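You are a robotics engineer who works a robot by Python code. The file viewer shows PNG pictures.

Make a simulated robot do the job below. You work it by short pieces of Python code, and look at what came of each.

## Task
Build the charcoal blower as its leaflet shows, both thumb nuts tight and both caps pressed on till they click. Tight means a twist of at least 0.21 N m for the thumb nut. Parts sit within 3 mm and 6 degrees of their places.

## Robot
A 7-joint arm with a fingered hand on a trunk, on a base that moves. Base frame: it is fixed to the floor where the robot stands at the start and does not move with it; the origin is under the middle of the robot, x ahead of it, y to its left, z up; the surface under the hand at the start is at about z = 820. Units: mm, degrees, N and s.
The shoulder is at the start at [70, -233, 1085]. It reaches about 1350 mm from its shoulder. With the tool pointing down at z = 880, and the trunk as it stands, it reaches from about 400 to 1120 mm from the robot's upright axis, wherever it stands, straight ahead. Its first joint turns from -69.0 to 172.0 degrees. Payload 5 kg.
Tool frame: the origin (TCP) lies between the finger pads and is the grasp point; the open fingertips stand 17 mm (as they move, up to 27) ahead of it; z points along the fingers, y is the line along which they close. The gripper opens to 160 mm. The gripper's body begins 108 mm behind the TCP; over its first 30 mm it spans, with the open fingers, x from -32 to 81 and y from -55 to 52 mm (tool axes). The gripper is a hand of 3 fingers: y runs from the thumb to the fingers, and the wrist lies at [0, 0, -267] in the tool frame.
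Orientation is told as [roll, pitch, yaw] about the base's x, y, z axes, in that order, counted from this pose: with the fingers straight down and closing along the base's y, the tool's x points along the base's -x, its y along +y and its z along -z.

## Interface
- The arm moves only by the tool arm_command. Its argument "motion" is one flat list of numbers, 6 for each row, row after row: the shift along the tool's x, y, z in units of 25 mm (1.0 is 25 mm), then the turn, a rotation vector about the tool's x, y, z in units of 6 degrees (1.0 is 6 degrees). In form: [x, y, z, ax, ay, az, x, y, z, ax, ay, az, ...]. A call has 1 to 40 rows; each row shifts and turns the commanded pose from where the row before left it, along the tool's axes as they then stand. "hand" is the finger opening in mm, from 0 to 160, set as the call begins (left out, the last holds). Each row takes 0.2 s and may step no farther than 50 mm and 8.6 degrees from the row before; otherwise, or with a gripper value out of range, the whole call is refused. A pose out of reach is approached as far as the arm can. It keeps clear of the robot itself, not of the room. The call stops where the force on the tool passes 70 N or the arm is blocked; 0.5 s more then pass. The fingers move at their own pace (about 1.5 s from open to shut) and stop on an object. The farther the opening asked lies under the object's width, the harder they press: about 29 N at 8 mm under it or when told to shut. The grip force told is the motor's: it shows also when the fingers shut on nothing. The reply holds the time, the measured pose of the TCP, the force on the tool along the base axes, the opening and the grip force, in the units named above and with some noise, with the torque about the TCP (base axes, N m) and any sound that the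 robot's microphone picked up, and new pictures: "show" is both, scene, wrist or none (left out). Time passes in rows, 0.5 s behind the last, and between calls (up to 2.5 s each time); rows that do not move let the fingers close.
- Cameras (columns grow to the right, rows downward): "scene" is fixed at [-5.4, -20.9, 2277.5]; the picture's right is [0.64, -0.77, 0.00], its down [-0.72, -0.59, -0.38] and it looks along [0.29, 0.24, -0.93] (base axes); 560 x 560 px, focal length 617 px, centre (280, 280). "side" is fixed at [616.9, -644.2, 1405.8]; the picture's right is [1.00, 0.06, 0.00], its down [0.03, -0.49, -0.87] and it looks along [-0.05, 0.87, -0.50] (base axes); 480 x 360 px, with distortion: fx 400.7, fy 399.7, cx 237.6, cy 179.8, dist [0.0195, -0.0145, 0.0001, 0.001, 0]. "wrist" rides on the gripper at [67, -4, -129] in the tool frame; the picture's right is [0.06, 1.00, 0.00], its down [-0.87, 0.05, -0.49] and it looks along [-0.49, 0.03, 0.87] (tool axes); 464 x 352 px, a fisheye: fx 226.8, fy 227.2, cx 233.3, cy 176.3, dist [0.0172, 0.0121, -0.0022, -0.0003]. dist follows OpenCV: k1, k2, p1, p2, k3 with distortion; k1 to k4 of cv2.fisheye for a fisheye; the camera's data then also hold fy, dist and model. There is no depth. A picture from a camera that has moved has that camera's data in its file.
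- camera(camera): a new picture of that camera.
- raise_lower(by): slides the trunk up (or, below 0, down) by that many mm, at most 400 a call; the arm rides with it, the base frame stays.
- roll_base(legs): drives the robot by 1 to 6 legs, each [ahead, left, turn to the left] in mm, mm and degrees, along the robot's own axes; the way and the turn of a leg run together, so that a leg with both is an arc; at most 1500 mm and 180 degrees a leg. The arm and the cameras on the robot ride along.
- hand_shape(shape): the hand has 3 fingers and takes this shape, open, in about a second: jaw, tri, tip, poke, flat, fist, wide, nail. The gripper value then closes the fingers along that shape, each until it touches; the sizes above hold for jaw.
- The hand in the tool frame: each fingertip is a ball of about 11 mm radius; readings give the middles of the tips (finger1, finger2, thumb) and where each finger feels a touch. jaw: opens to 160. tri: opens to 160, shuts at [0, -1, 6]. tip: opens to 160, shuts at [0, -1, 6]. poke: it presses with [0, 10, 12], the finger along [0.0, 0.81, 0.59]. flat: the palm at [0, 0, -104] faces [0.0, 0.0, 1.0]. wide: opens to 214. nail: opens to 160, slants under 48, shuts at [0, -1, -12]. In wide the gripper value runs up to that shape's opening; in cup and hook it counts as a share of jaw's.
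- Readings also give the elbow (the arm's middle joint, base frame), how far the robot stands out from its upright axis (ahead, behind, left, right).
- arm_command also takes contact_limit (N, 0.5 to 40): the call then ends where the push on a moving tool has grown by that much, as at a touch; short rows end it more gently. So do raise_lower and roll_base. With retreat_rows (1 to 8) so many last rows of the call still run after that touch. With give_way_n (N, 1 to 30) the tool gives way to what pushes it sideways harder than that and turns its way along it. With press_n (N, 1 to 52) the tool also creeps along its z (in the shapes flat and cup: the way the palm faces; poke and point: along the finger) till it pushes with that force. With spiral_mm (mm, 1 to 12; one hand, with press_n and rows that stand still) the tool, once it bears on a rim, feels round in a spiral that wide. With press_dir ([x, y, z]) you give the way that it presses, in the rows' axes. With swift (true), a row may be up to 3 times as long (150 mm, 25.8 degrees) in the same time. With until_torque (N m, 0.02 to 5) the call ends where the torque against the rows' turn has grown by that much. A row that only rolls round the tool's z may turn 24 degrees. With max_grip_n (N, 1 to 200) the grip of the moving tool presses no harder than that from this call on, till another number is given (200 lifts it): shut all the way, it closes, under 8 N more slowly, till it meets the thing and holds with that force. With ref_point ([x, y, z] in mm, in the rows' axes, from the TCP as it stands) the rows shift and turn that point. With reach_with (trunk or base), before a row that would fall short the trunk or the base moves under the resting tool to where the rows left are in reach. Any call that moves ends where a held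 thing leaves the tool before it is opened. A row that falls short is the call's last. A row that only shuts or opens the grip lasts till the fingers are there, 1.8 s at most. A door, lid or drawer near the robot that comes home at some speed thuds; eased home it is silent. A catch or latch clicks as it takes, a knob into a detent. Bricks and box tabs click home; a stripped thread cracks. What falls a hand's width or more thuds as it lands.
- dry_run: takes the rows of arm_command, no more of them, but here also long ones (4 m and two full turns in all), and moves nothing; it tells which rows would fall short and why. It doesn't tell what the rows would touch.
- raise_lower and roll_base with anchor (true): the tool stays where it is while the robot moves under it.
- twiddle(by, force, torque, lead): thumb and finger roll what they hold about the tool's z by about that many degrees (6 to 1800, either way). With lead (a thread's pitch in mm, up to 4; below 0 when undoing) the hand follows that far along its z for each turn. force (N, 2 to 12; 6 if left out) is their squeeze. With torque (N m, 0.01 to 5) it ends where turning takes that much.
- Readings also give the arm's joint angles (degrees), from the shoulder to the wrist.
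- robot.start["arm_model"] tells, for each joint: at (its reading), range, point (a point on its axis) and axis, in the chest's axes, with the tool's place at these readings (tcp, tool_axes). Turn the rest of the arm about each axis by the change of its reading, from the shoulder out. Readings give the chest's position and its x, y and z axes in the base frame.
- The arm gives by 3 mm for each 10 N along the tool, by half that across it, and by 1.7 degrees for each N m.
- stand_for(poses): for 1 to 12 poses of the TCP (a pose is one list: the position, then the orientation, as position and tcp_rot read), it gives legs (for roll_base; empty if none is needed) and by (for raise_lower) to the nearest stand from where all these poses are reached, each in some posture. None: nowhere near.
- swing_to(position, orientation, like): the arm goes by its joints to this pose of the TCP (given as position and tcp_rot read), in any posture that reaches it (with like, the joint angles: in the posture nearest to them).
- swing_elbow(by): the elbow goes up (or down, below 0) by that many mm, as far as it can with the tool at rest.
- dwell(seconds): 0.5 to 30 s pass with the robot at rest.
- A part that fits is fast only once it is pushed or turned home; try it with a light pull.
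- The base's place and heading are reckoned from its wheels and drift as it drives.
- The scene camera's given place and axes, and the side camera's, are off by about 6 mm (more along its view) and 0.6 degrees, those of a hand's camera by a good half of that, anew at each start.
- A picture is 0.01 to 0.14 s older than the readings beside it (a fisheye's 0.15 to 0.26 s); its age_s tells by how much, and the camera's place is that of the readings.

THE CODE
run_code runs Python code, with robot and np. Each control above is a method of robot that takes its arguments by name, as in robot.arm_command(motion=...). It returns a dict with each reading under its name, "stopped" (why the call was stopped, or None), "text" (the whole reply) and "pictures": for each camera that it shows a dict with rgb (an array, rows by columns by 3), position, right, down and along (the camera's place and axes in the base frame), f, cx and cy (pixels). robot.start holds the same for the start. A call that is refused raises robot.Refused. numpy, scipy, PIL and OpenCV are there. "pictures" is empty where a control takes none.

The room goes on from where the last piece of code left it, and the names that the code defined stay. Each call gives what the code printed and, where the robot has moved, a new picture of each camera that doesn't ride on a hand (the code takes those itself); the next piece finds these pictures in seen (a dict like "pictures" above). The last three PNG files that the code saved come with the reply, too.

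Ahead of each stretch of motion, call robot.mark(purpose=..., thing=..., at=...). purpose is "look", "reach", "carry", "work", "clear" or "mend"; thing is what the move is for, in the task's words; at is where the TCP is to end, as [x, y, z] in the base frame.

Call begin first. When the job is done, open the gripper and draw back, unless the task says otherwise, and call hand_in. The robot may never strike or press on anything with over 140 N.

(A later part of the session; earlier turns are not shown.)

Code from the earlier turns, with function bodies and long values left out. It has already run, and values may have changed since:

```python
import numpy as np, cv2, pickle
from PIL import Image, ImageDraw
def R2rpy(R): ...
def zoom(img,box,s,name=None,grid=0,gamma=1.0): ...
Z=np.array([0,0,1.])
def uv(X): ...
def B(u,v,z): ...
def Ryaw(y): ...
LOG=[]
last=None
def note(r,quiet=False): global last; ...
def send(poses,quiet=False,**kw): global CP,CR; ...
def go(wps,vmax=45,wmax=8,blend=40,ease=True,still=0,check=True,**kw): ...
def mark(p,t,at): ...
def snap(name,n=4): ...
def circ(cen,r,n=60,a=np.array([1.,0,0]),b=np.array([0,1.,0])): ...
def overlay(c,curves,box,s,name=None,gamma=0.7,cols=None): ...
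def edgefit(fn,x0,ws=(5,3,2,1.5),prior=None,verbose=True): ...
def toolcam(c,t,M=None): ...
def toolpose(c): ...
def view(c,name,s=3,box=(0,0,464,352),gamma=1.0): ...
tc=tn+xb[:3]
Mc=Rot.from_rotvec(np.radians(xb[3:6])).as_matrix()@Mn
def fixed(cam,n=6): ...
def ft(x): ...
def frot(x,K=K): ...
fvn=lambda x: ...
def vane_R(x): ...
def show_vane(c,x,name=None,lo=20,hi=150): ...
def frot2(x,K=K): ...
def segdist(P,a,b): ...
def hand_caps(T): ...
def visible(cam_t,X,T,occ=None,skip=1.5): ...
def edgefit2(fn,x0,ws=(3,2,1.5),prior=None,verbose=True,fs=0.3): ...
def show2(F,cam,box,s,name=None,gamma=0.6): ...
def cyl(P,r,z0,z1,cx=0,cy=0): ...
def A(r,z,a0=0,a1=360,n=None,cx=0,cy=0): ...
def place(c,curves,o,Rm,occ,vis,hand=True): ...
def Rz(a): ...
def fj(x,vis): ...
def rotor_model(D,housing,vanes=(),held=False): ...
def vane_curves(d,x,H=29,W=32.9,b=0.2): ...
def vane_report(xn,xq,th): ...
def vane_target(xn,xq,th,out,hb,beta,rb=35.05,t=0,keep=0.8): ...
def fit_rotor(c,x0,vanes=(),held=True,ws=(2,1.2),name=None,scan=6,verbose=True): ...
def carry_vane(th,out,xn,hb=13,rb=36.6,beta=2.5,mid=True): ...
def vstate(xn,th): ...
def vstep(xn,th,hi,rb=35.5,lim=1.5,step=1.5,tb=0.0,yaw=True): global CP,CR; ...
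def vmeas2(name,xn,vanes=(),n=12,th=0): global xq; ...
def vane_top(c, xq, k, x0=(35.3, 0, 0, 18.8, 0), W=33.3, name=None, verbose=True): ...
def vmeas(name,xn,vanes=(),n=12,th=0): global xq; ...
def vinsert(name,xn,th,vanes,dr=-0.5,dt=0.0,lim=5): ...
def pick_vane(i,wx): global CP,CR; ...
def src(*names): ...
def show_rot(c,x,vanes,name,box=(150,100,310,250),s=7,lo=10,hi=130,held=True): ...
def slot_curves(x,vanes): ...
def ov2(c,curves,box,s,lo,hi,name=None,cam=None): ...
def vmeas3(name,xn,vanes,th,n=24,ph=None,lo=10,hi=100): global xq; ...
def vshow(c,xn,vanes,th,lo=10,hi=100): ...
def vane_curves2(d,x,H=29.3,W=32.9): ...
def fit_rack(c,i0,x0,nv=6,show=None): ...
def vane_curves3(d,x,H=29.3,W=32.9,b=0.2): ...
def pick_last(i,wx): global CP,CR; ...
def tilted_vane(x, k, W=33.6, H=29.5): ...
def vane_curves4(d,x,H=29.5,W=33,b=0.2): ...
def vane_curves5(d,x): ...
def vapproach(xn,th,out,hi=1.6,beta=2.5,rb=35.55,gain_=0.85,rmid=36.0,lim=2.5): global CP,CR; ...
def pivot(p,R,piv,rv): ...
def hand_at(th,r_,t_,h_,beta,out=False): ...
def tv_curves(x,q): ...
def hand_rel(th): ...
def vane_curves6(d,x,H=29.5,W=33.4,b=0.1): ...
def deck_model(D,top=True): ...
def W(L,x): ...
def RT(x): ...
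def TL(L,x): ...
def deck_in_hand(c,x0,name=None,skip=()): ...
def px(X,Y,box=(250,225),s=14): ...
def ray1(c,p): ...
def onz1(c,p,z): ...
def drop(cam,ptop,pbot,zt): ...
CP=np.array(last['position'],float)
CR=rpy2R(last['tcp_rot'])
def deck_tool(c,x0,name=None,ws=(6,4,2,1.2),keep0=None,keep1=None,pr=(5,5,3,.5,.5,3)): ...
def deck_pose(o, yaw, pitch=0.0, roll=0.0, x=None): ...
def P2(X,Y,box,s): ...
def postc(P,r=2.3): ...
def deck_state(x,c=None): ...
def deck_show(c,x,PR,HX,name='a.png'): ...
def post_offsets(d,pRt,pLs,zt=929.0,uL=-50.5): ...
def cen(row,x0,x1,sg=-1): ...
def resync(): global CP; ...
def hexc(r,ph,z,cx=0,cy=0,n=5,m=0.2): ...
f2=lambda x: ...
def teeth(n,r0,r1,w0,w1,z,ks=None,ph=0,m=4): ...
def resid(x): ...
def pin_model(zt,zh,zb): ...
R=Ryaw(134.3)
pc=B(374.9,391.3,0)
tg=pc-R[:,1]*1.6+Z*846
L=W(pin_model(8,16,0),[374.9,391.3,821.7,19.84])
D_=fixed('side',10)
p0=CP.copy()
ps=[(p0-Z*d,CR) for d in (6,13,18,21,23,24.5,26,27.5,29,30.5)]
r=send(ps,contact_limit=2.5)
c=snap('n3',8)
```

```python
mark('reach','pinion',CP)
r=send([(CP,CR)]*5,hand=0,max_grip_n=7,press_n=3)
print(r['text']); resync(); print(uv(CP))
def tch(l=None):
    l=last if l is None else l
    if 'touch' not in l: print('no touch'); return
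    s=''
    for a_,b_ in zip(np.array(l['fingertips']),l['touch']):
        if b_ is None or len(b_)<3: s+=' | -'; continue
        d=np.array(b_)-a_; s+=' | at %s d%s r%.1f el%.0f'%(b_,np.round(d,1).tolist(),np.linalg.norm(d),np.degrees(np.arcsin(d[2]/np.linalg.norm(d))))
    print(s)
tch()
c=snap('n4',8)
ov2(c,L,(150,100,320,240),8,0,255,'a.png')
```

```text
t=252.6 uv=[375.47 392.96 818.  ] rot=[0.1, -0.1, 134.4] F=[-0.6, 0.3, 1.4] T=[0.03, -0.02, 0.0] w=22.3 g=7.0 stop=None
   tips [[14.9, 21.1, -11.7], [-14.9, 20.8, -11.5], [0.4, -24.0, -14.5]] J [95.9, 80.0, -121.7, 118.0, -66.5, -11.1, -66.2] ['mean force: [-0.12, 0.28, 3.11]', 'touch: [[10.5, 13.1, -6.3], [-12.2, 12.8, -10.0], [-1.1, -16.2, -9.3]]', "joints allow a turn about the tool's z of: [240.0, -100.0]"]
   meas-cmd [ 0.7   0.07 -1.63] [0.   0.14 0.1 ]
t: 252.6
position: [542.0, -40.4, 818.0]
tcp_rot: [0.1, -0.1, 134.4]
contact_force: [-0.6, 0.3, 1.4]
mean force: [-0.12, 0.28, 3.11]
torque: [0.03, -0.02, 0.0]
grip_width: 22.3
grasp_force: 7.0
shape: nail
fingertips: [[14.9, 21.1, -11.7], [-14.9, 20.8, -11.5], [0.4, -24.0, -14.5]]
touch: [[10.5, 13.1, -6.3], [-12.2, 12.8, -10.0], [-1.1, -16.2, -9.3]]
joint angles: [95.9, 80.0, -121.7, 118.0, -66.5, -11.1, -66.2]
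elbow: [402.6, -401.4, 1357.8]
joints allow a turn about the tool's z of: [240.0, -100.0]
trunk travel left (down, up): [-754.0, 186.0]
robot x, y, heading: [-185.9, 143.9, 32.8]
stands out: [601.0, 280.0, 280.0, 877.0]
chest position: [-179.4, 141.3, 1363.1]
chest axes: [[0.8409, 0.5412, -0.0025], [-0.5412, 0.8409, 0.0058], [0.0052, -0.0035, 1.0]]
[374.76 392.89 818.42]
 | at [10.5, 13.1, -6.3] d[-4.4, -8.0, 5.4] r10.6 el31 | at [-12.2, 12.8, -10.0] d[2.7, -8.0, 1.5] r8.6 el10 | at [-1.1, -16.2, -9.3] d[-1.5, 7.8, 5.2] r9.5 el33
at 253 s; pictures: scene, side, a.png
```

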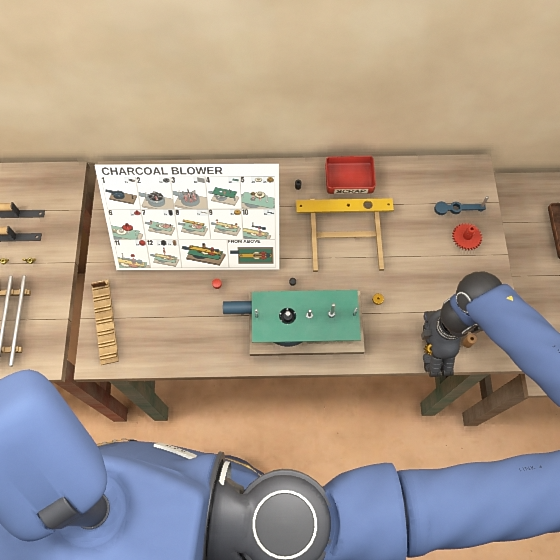

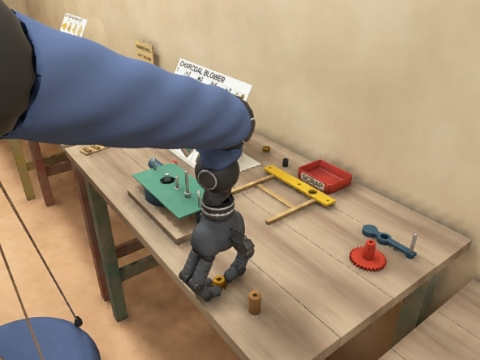

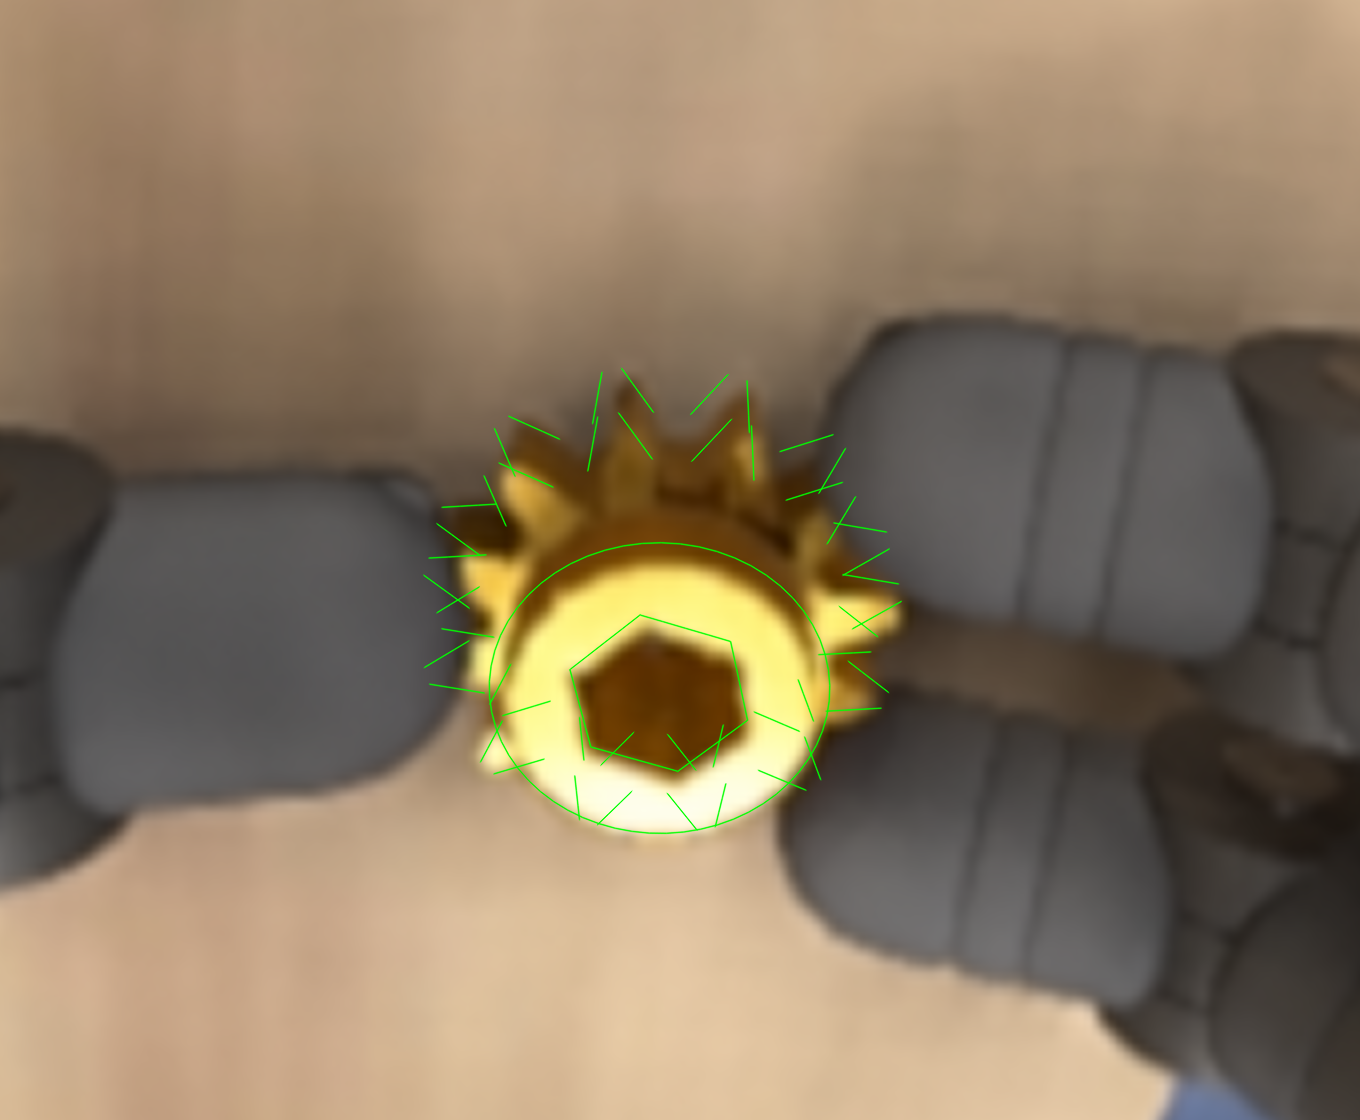

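```python
mark('carry','pinion',B(24,457,883))
p0=CP.copy(); r=send([(p0+Z*d,CR) for d in (3,8,13,13,13)]); tch()
c=snap('n5',8); view(c,'a.png',8,(150,100,320,240))
D_=fixed('side',10); Image.fromarray(zoom(D_['rgb'],(185,245,255,305),16,gamma=0.55)).save('b.png')
```

```text
t=253.9 uv=[376.46 392.28 830.6 ] rot=[0.2, -0.1, 134.4] F=[0.5, 0.1, 1.1] T=[0.03, -0.02, 0.03] w=9.3 g=0.1 stop=stopped in row 5: the held thing left the tool; the commanded pose is now the measured one
   tips [[14.9, 13.4, -11.0], [-15.1, 14.5, -11.4], [-0.2, -18.0, -12.6]] J [96.6, 80.5, -120.8, 118.7, -68.1, -10.6, -65.8] ['mean force: [-0.7, -0.14, 0.55]', 'touch: [[6.5, 10.9, -8.4], [-9.4, 7.6, -3.2], [1.3, -7.7, -8.1]]', "joints allow a turn about the tool's z of: [240.0, -100.0]", 'stopped in row 5: the held thing left the tool; the commanded pose is now the measured one']
   meas-cmd [ 1.69 -0.62 -0.82] [-0.07  0.21  0.1 ]
 | at [6.5, 10.9, -8.4] d[-8.4, -2.5, 2.6] r9.1 el17 | at [-9.4, 7.6, -3.2] d[5.7, -6.9, 8.2] r12.1 el42 | at [1.3, -7.7, -8.1] d[1.5, 10.3, 4.5] r11.3 el23
at 254 s; pictures: scene, side, a.png, b.png
```

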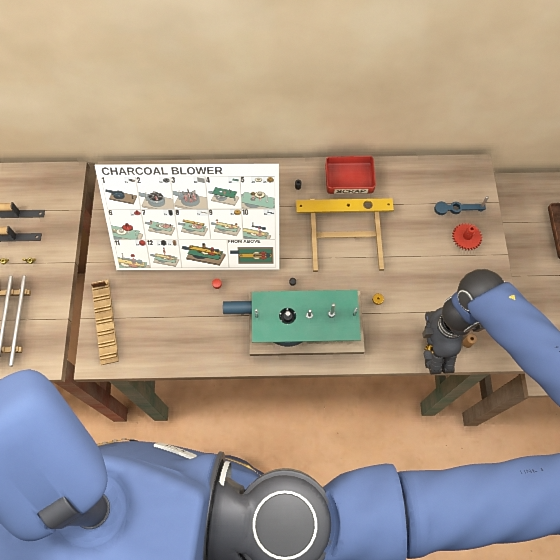

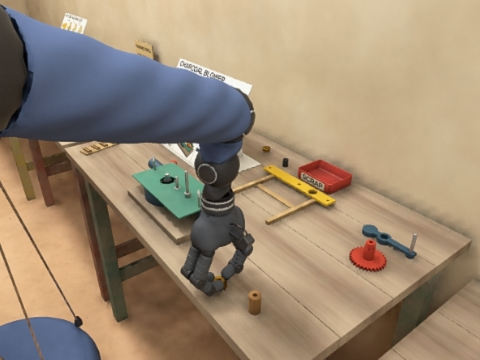

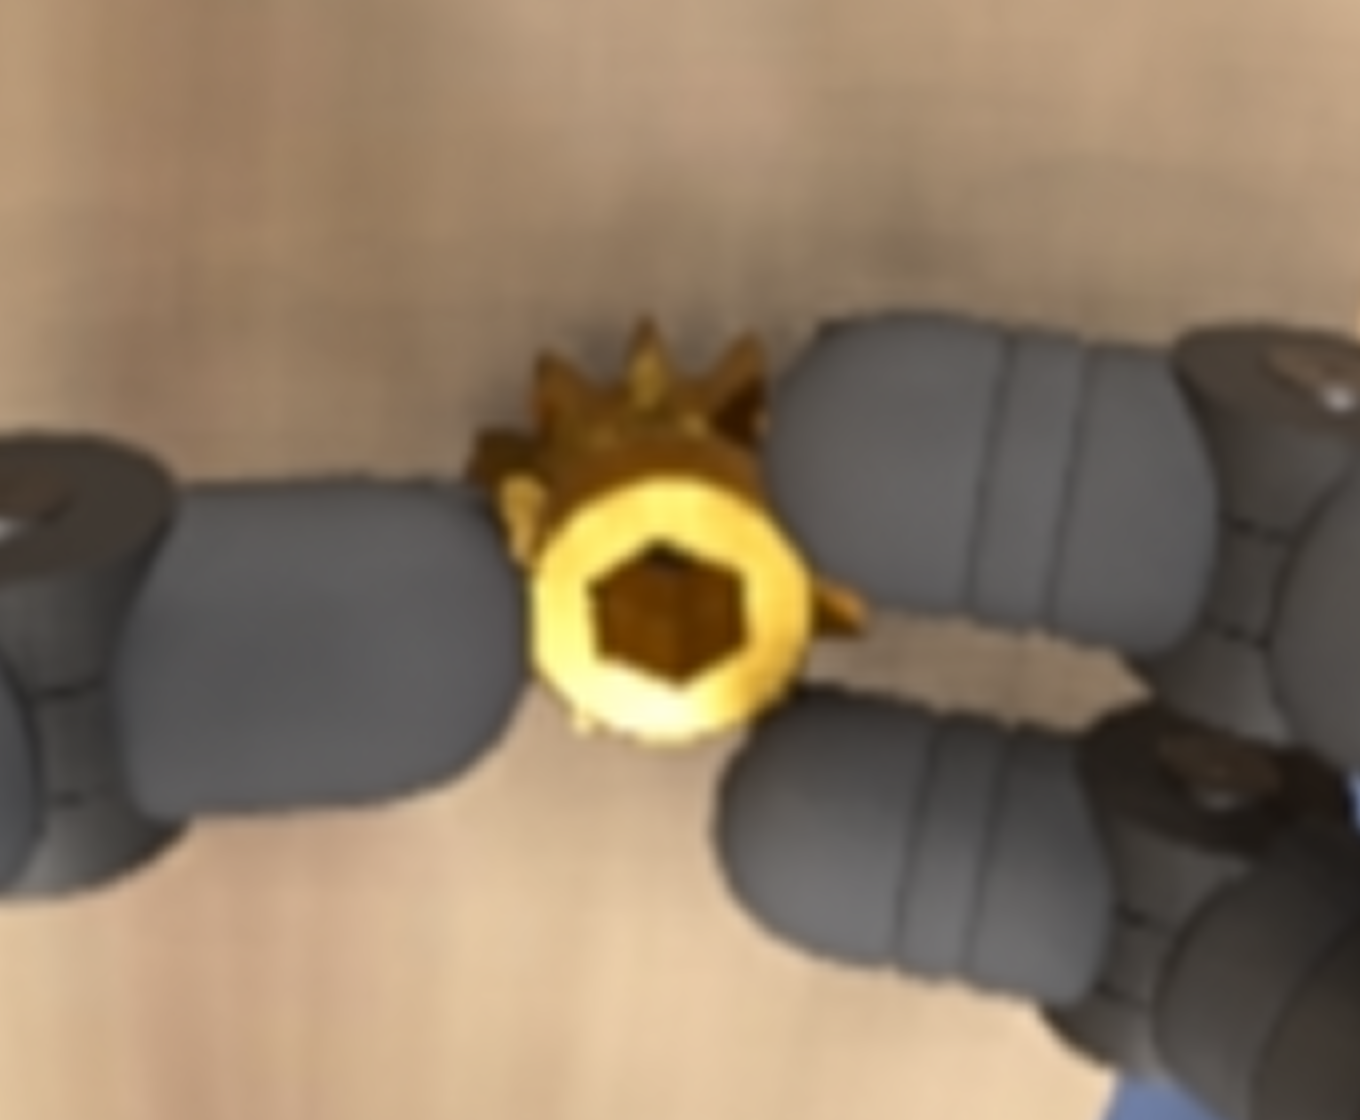

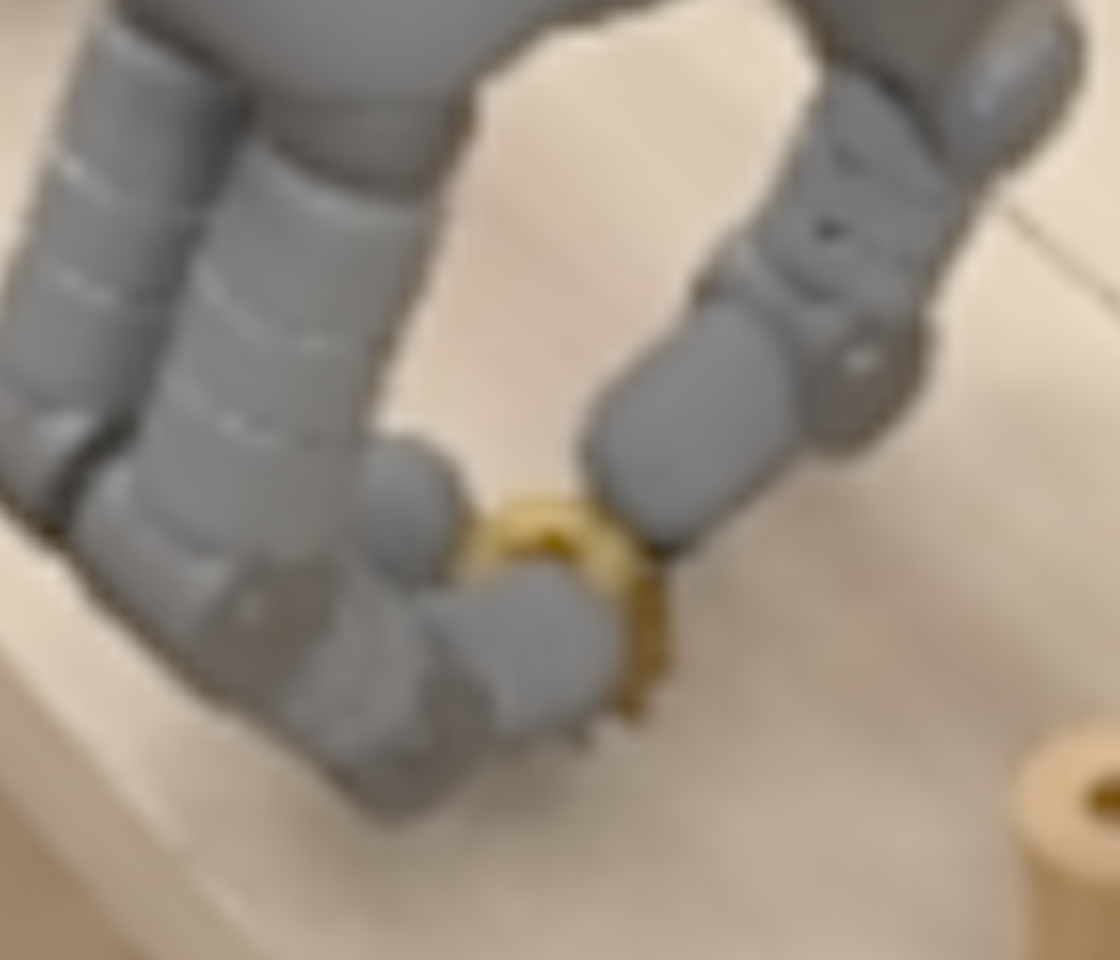

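```python
r=note(robot.dwell(seconds=0.5)); tch()
c=snap('n6',10); p_,R_=toolpose(c); print(uv(p_),R2rpy(R_))
CP=(p_+np.array(r['position']))/2; CR=Ryaw(134.4); c['cp']=CP.copy(); c['cR']=CR.copy()
t=toolcam(c,tc,Mc)
PN=dict(rh=10.6,rx=6.3,h=16,ht=8,rt=17.5)
def pin_top(): return [circ([0,0,0],PN['rh'],40)]+hexc(PN['rx'],0,0)
def pin_all(): return [circ([0,0,0],PN['rh'],40)]+hexc(PN['rx'],0,0,m=0)+teeth(12,13.3,17.3,2.0,0.5,-8)+teeth(12,13.3,17.3,2.0,0.5,-16)
x0=np.array([0,2,-8,0,0,0.])
def ff(x): return [(t,l) for l in TL(pin_top(),x)]
xp=edgefit(ff,x0,ws=(4,2,1.2),prior=[3,3,2,3,3,10])
overlay(t,TL(pin_all(),xp),(190,125,280,215),12,'a.png',0.7)
```

```text
t=254.4 uv=[376.54 392.21 830.7 ] rot=[0.2, -0.1, 134.4] F=[-0.3, 0.0, 0.2] T=[-0.01, 0.03, 0.03] w=7.9 g=6.3 stop=None
   tips [[14.9, 10.9, -12.1], [-15.1, 13.9, -12.5], [-0.2, -17.9, -13.7]] J [96.6, 80.5, -120.8, 118.7, -68.1, -10.6, -65.8] ['mean force: [0.0, 0.2, 1.76]', 'touch: [[7.6, 7.2, -7.4], [-8.5, 7.5, -3.1], [1.4, -8.9, -7.1]]']
 | at [7.6, 7.2, -7.4] d[-7.3, -3.7, 4.7] r9.4 el30 | at [-8.5, 7.5, -3.1] d[6.6, -6.4, 9.4] r13.1 el46 | at [1.4, -8.9, -7.1] d[1.6, 9.0, 6.6] r11.3 el36
[376.58 393.77 830.19] [  0.15   0.01 134.46]
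fit [ -4.01   1.96  -1.19  -5.03  -2.38 -10.87] sd [0.58 0.07 1.04 1.52 1.69 2.45] n 73 med|r| 0.31
at 254 s; pictures: scene, side, a.png
```

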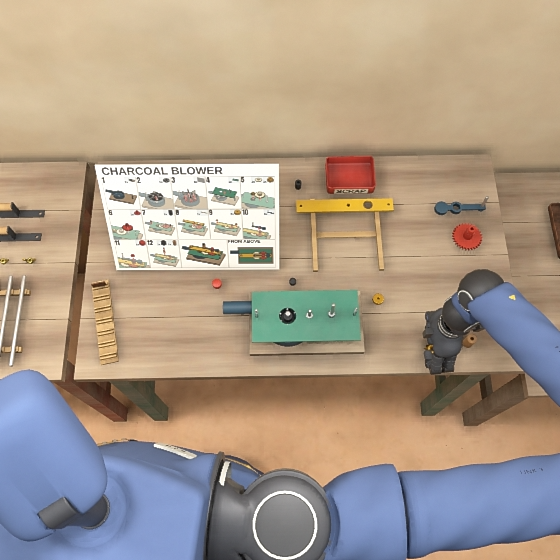

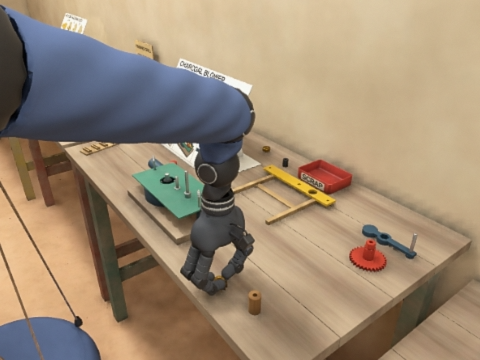

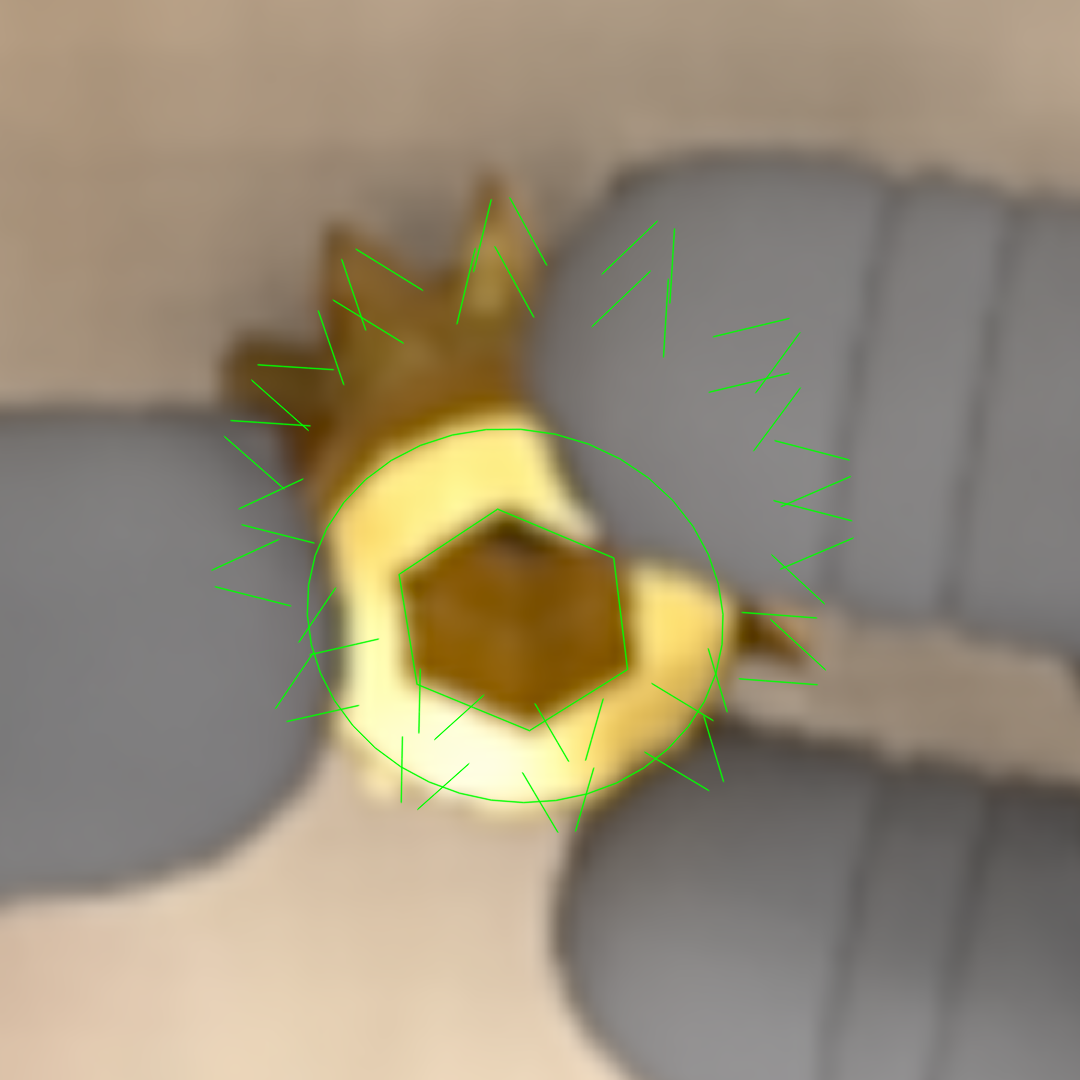

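```python
mark('mend','pinion',CP-Z*5)
piv=CP+CR@np.array([0,1.7,-12.]); p1,R1=pivot(CP,CR,piv,-3*CR[:,0])
r=send([(CP,CR),(p1,R1),(p1-Z*1,R1)],hand=19); 
p0=CP.copy(); r=send([(p0-Z*d,CR) for d in (1.5,3,4,5,6,7)],contact_limit=3); tch()
if r['stopped']: resync()
print(uv(CP)); c=snap('n7',6); view(c,'a.png',8,(150,100,320,240))
```

```text
t=256.1 uv=[375.11 391.58 829.2 ] rot=[3.1, 0.0, 134.3] F=[-0.1, 0.7, 0.3] T=[-0.01, 0.0, -0.02] w=18.2 g=0.0 stop=None
   tips [[15.7, 19.9, -11.3], [-15.6, 19.8, -10.9], [0.2, -21.7, -13.7]] J [96.4, 78.5, -120.8, 117.2, -70.4, -8.8, -64.7] ["joints allow a turn about the tool's z of: [230.0, -100.0]"]
   meas-cmd [-1.5  -0.79 -0.17] [-0.07  0.07 -0.1 ]
t=257.5 uv=[376.35 393.4  828.  ] rot=[3.1, 0.0, 134.5] F=[-0.1, 0.2, 3.5] T=[0.01, -0.07, 0.0] w=18.9 g=0.1 stop=stopped in row 5: the force on the tool changed by as much as was asked; the commanded pose now lies on the row's line, as far along as the tool got
   tips [[15.7, 19.9, -11.3], [-15.6, 19.8, -10.9], [-0.2, -20.8, -12.6]] J [96.2, 78.4, -120.7, 117.1, -70.2, -8.9, -64.8] ['touch: [-, -, [-0.3, -15.1, -1.2]]', "joints allow a turn about the tool's z of: [230.0, -100.0]", "stopped in row 5: the force on the tool changed by as much as was asked; the commanded pose now lies on the row's line, as far along as the tool got"]
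   meas-cmd [-0.26  1.04  5.63] [-0.07  0.07  0.1 ]
 | - | - | at [-0.3, -15.1, -1.2] d[-0.1, 5.7, 11.4] r12.7 el63
[376.61 392.37 827.91]
at 258 s; pictures: scene, side, a.png
```

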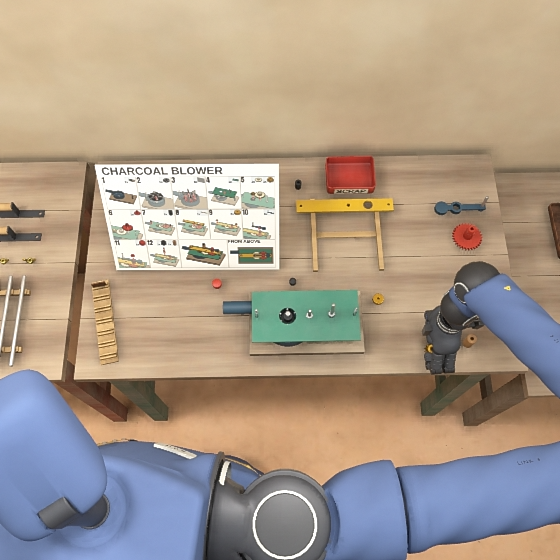

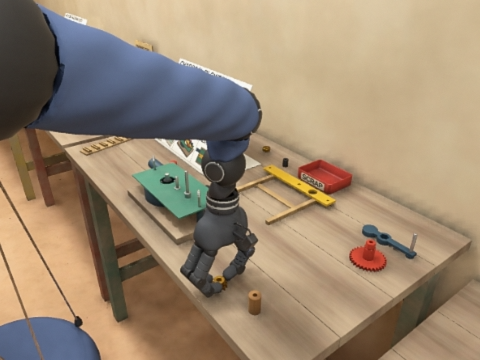

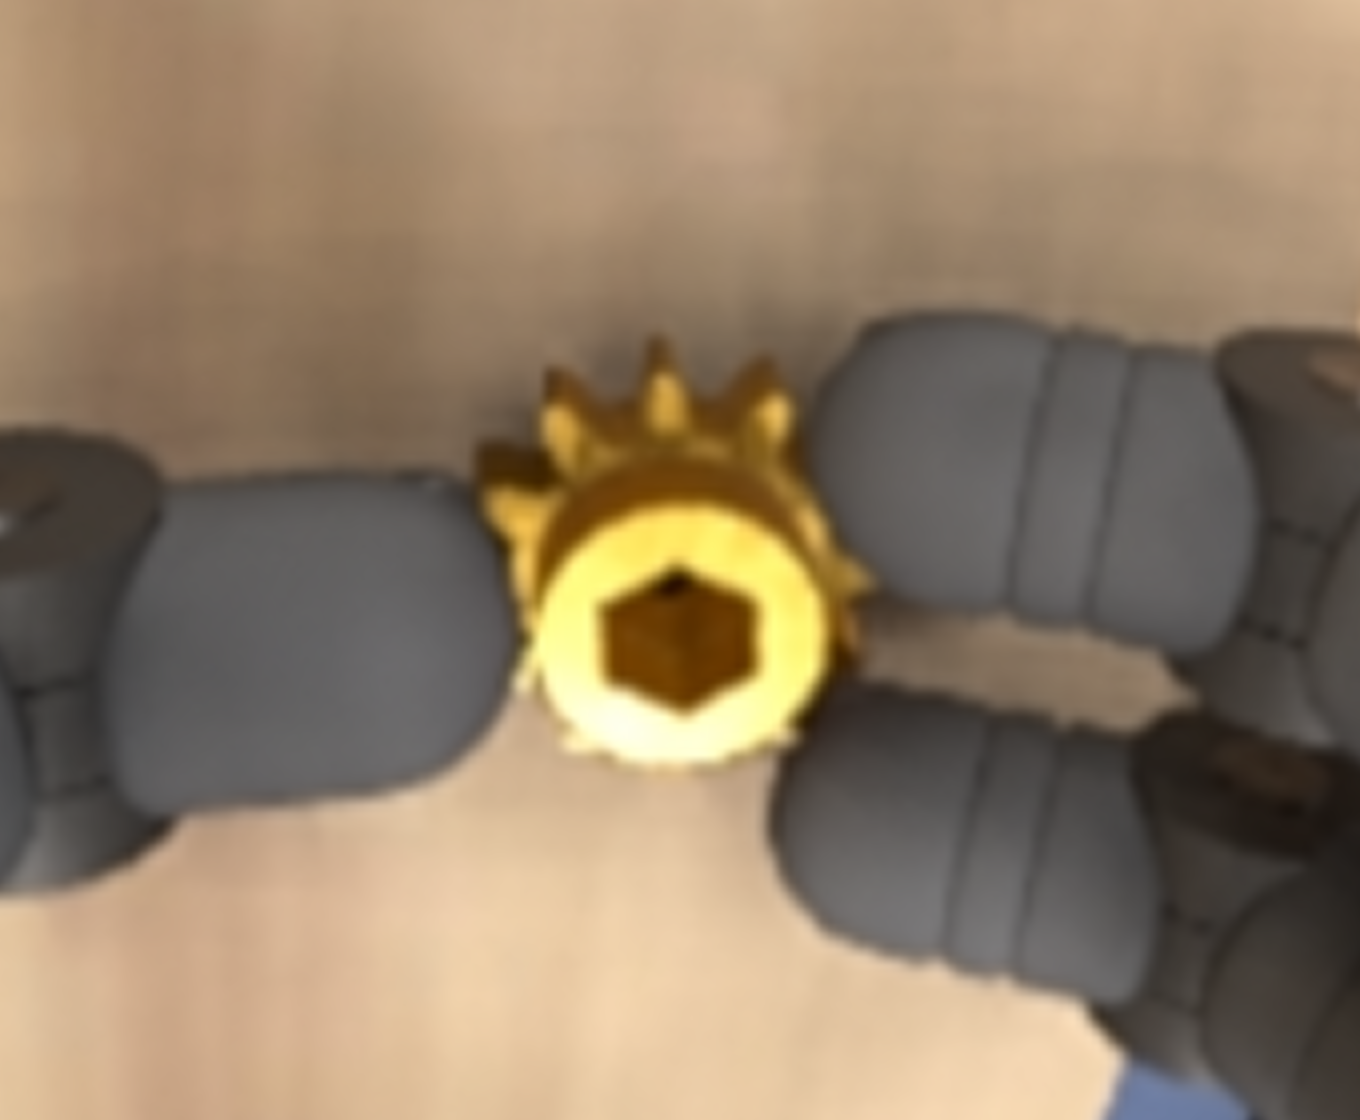

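```python
piv=CP+CR@np.array([0,-15,-1.2]); p1,R1=pivot(CP,CR,piv,3.3*CR[:,0])
pm,Rm_=pivot(CP,CR,piv,1.65*CR[:,0])
r=send([(pm,Rm_),(p1,R1),(p1,R1)],press_n=4); tch()
resync(); print(uv(CP))
r=send([(CP,CR)]*4,hand=0,max_grip_n=5,press_n=4); tch(); resync(); print(uv(CP))
c=snap('n8',6); view(c,'a.png',8,(150,100,320,240))
```

```text
t=258.4 uv=[375.4  391.46 827.5 ] rot=[0.0, 0.2, 134.5] F=[-0.9, -0.3, 4.8] T=[0.02, -0.02, -0.02] w=19.0 g=0.0 stop=None
   tips [[15.7, 19.9, -11.3], [-15.6, 19.8, -10.9], [-0.2, -20.8, -12.6]] J [95.9, 80.4, -120.4, 118.6, -67.8, -11.1, -65.9] ['touch: [[9.2, 14.5, -1.4], -, [0.8, -12.9, -1.2]]', "joints allow a turn about the tool's z of: [240.0, -100.0]"]
   meas-cmd [-1.21 -0.95  0.46] [-0.35  0.07  0.1 ]
 | at [9.2, 14.5, -1.4] d[-6.5, -5.4, 9.9] r13.0 el50 | - | at [0.8, -12.9, -1.2] d[1.0, 7.9, 11.4] r13.9 el55
[376.61 392.41 827.38]
t=259.5 uv=[375.63 391.27 826.  ] rot=[0.1, 0.1, 134.5] F=[0.5, 0.6, 2.2] T=[0.03, 0.04, -0.01] w=13.3 g=4.6 stop=None
   tips [[15.3, 15.1, -11.5], [-15.3, 16.6, -12.5], [-0.2, -19.2, -14.3]] J [95.8, 80.4, -120.4, 118.5, -67.8, -11.1, -65.9] ['mean force: [-0.35, -0.03, 2.78]', 'touch: [[13.8, 7.9, -2.6], [-14.5, 11.1, -0.7], [1.3, -9.5, -10.2]]', "joints allow a turn about the tool's z of: [240.0, -100.0]"]
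   meas-cmd [-0.97 -1.14 -1.38] [-0.35  0.22  0.1 ]
 | at [13.8, 7.9, -2.6] d[-1.5, -7.2, 8.9] r11.5 el50 | at [-14.5, 11.1, -0.7] d[0.8, -5.5, 11.8] r13.0 el65 | at [1.3, -9.5, -10.2] d[1.5, 9.7, 4.1] r10.6 el23
[376.61 392.41 826.94]
at 260 s; pictures: scene, side, a.png
```

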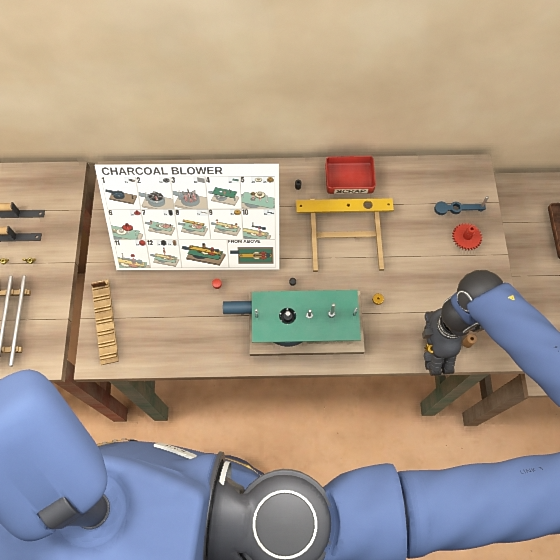

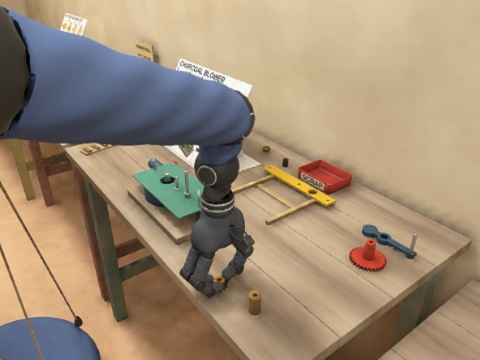

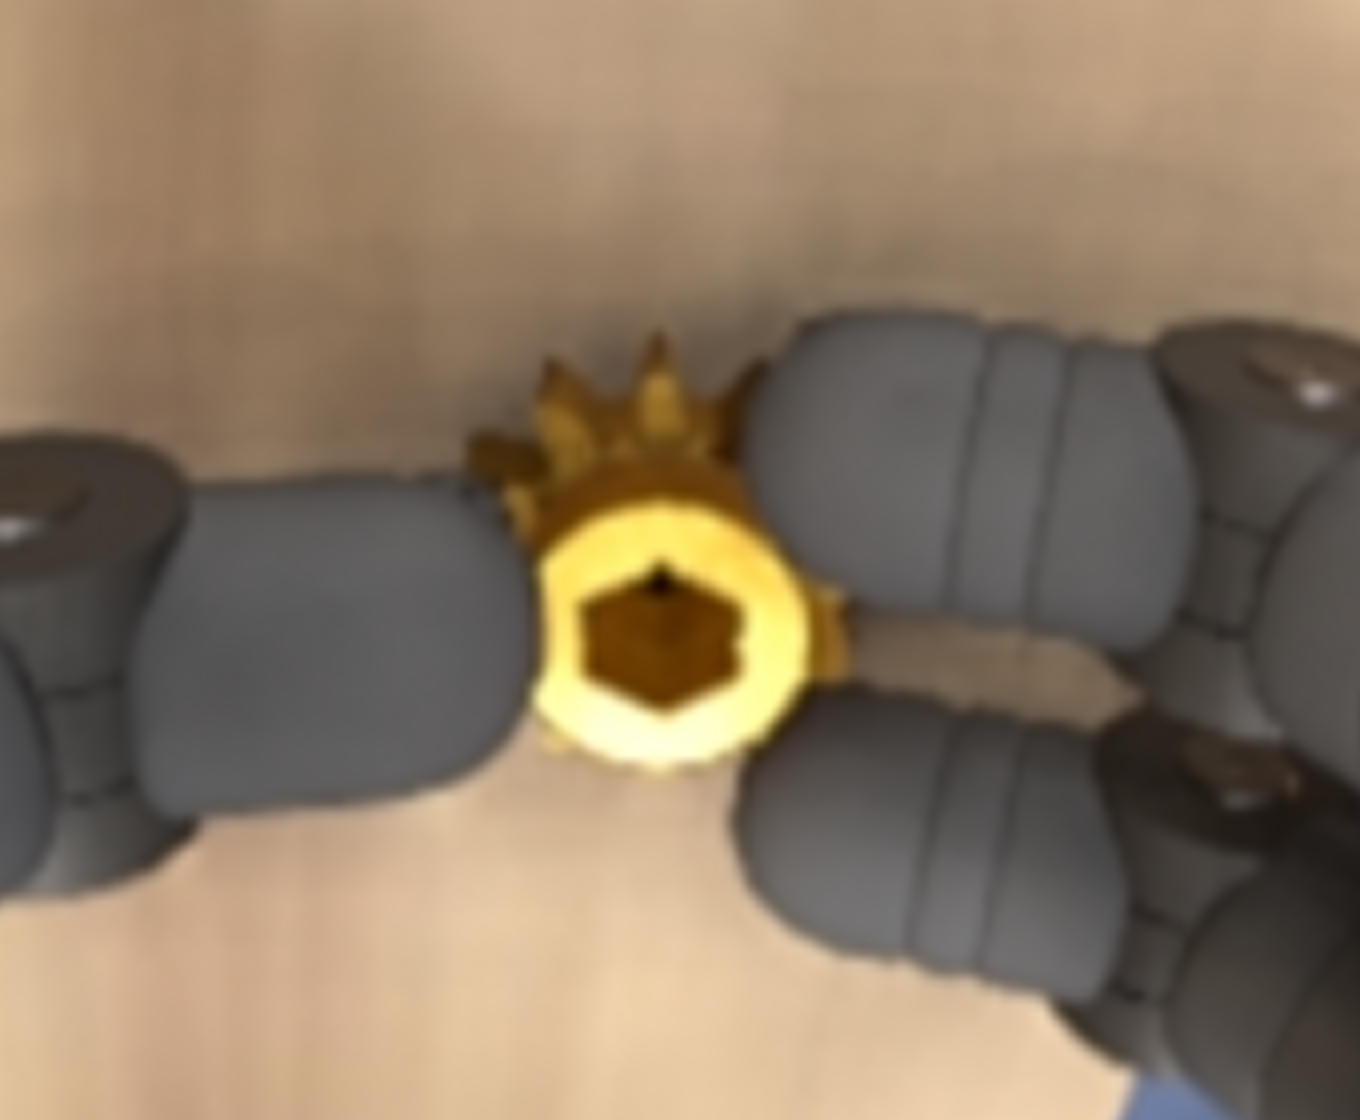

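```python
mark('carry','pinion',B(24,457,890))
p0=CP.copy(); r=send([(p0+Z*d,CR) for d in (2,4,6,6,6)]); tch()
c=snap('n9',8); view(c,'a.png',8,(150,100,320,240))
D_=fixed('side',10); Image.fromarray(zoom(D_['rgb'],(185,245,255,305),16,gamma=0.55)).save('b.png')
```

```text
t=260.6 uv=[376.48 390.58 832.2 ] rot=[-0.3, 0.1, 134.6] F=[-0.4, 0.2, 0.7] T=[0.01, 0.01, -0.01] w=9.3 g=2.9 stop=None
   tips [[15.0, 13.2, -12.7], [-14.0, 15.4, -11.9], [-0.1, -17.5, -14.3]] J [96.1, 80.9, -120.0, 119.0, -68.1, -11.1, -65.9] ['mean force: [-0.12, -0.27, 0.53]', 'touch: [-, [-9.1, 7.1, -2.7], [-3.0, -7.9, -5.9]]', "joints allow a turn about the tool's z of: [240.0, -100.0]"]
   meas-cmd [-0.12 -1.84 -0.74] [-0.07 -0.07  0.2 ]
 | - | at [-9.1, 7.1, -2.7] d[4.9, -8.3, 9.2] r13.3 el44 | at [-3.0, -7.9, -5.9] d[-2.9, 9.6, 8.4] r13.1 el40
at 261 s; pictures: scene, side, a.png, b.png
```

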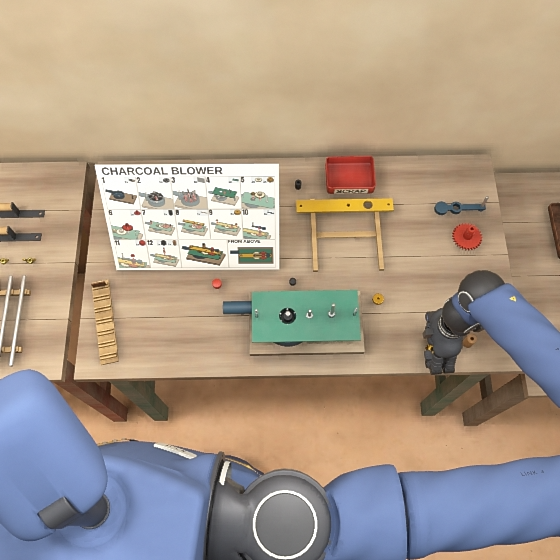

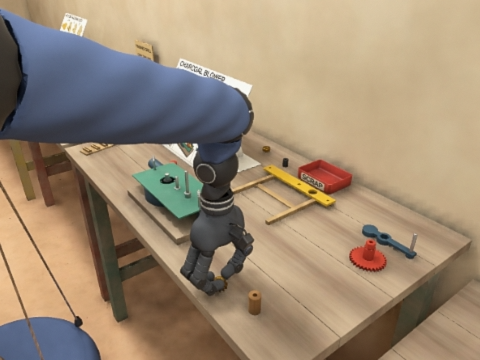

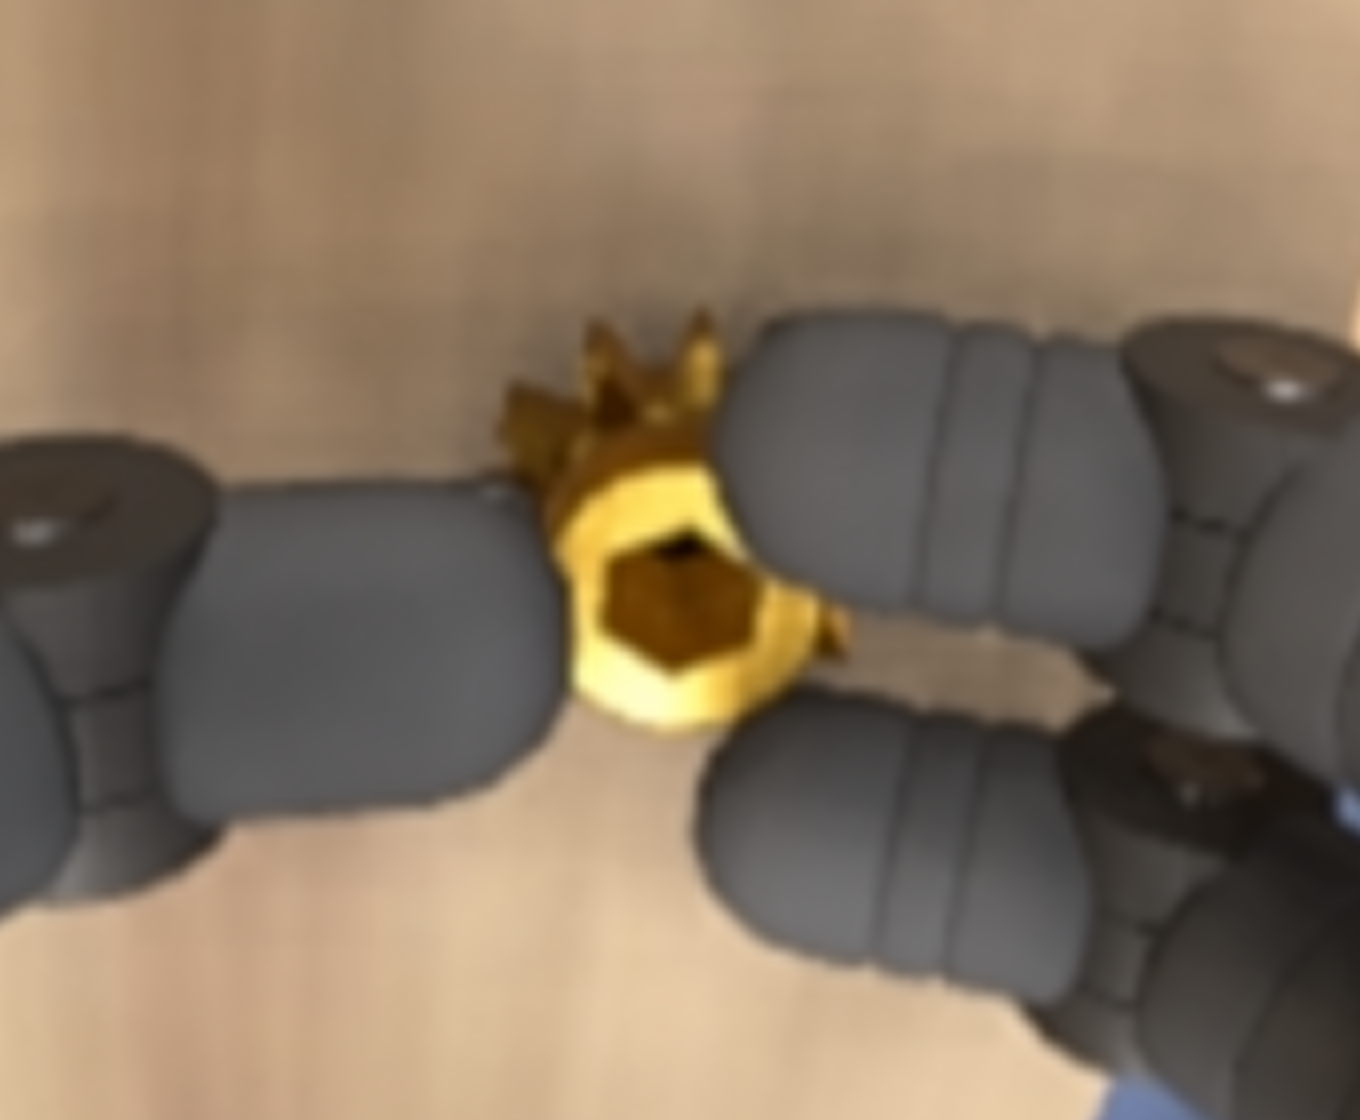

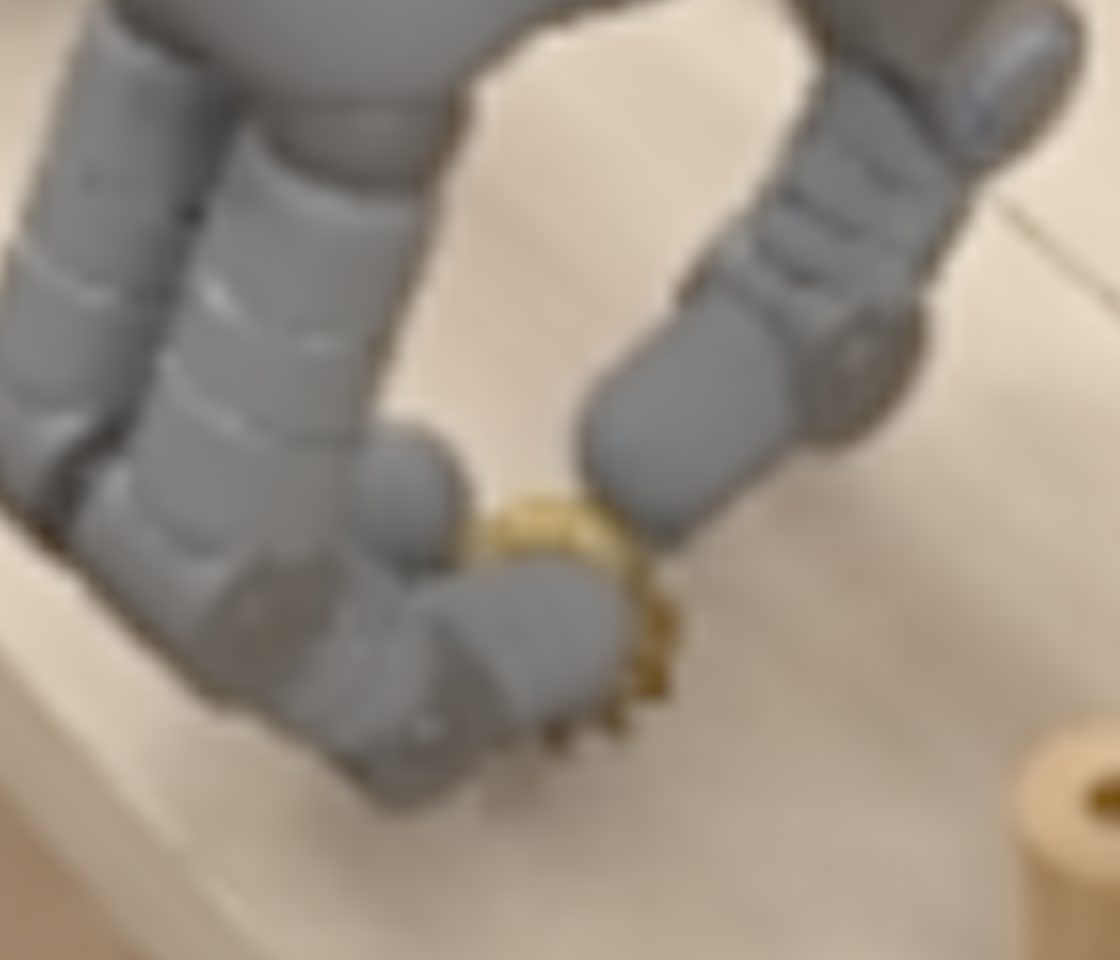

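```python
mark('mend','pinion',CP-Z*6)
p0=CP.copy(); r=send([(p0,CR),(p0-Z*1,CR),(p0-Z*3,CR),(p0-Z*4.5,CR)],hand=20,max_grip_n=28)
r=send([(CP,CR)]*3,press_n=6); tch(); resync(); print(uv(CP))
r=send([(CP,CR)]*3,hand=0,press_n=6); tch(); resync(); print(uv(CP))
c=snap('n10',6); view(c,'a.png',8,(150,100,320,240))
```

```text
t=262.4 uv=[376.55 391.29 828.3 ] rot=[-0.3, 0.1, 134.6] F=[0.1, -0.1, 0.6] T=[-0.01, 0.0, 0.0] w=18.4 g=0.1 stop=None
   tips [[15.2, 19.4, -11.4], [-15.2, 20.1, -11.0], [-0.1, -22.4, -13.7]] J [95.7, 80.8, -120.1, 118.8, -67.7, -11.3, -66.1] ['touch: [-, [-10.0, 15.3, -0.6], -]', "joints allow a turn about the tool's z of: [240.0, -100.0]"]
   meas-cmd [-0.05 -1.12 -0.14] [-0.07 -0.07  0.2 ]
t=263.5 uv=[374.86 391.91 825.7 ] rot=[-0.4, 0.2, 134.5] F=[-0.1, 0.0, 5.6] T=[0.04, -0.05, -0.03] w=19.9 g=0.0 stop=None
   tips [[15.2, 19.4, -11.4], [-15.4, 21.2, -12.5], [0.1, -21.9, -14.0]] J [95.4, 80.7, -120.1, 118.7, -67.3, -11.4, -66.2] ['mean force: [0.15, 0.13, 3.51]', 'touch: [-, [-8.6, 17.2, -1.6], [0.4, -12.0, -3.7]]', "joints allow a turn about the tool's z of: [240.0, -100.0]"]
   meas-cmd [-1.75 -0.51 -2.74] [-0.07 -0.21  0.1 ]
 | - | at [-8.6, 17.2, -1.6] d[6.8, -4.0, 10.9] r13.5 el54 | at [0.4, -12.0, -3.7] d[0.3, 9.9, 10.3] r14.3 el46
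[376.61 392.41 826.25]
t=264.6 uv=[374.9  391.49 825.2 ] rot=[-0.1, 0.1, 134.4] F=[-0.6, -0.2, 5.6] T=[-0.06, 0.05, 0.02] w=12.8 g=28.1 stop=None
   tips [[14.7, 16.0, -12.0], [-15.5, 15.9, -11.7], [0.3, -18.0, -15.2]] J [95.3, 80.5, -120.1, 118.6, -67.4, -11.3, -66.1] ['mean force: [-0.55, -0.87, 5.42]', 'touch: [[13.8, 10.6, -2.4], [-14.5, 8.4, -1.5], [-0.6, -11.0, -9.1]]', "joints allow a turn about the tool's z of: [240.0, -100.0]"]
   meas-cmd [-1.7  -0.93 -1.05] [-0.21  0.07 -0.  ]
 | at [13.8, 10.6, -2.4] d[-0.9, -5.4, 9.6] r11.1 el60 | at [-14.5, 8.4, -1.5] d[1.0, -7.5, 10.2] r12.7 el53 | at [-0.6, -11.0, -9.1] d[-0.9, 7.0, 6.1] r9.3 el41
[376.61 392.41 825.02]
at 265 s; pictures: scene, side, a.png
```

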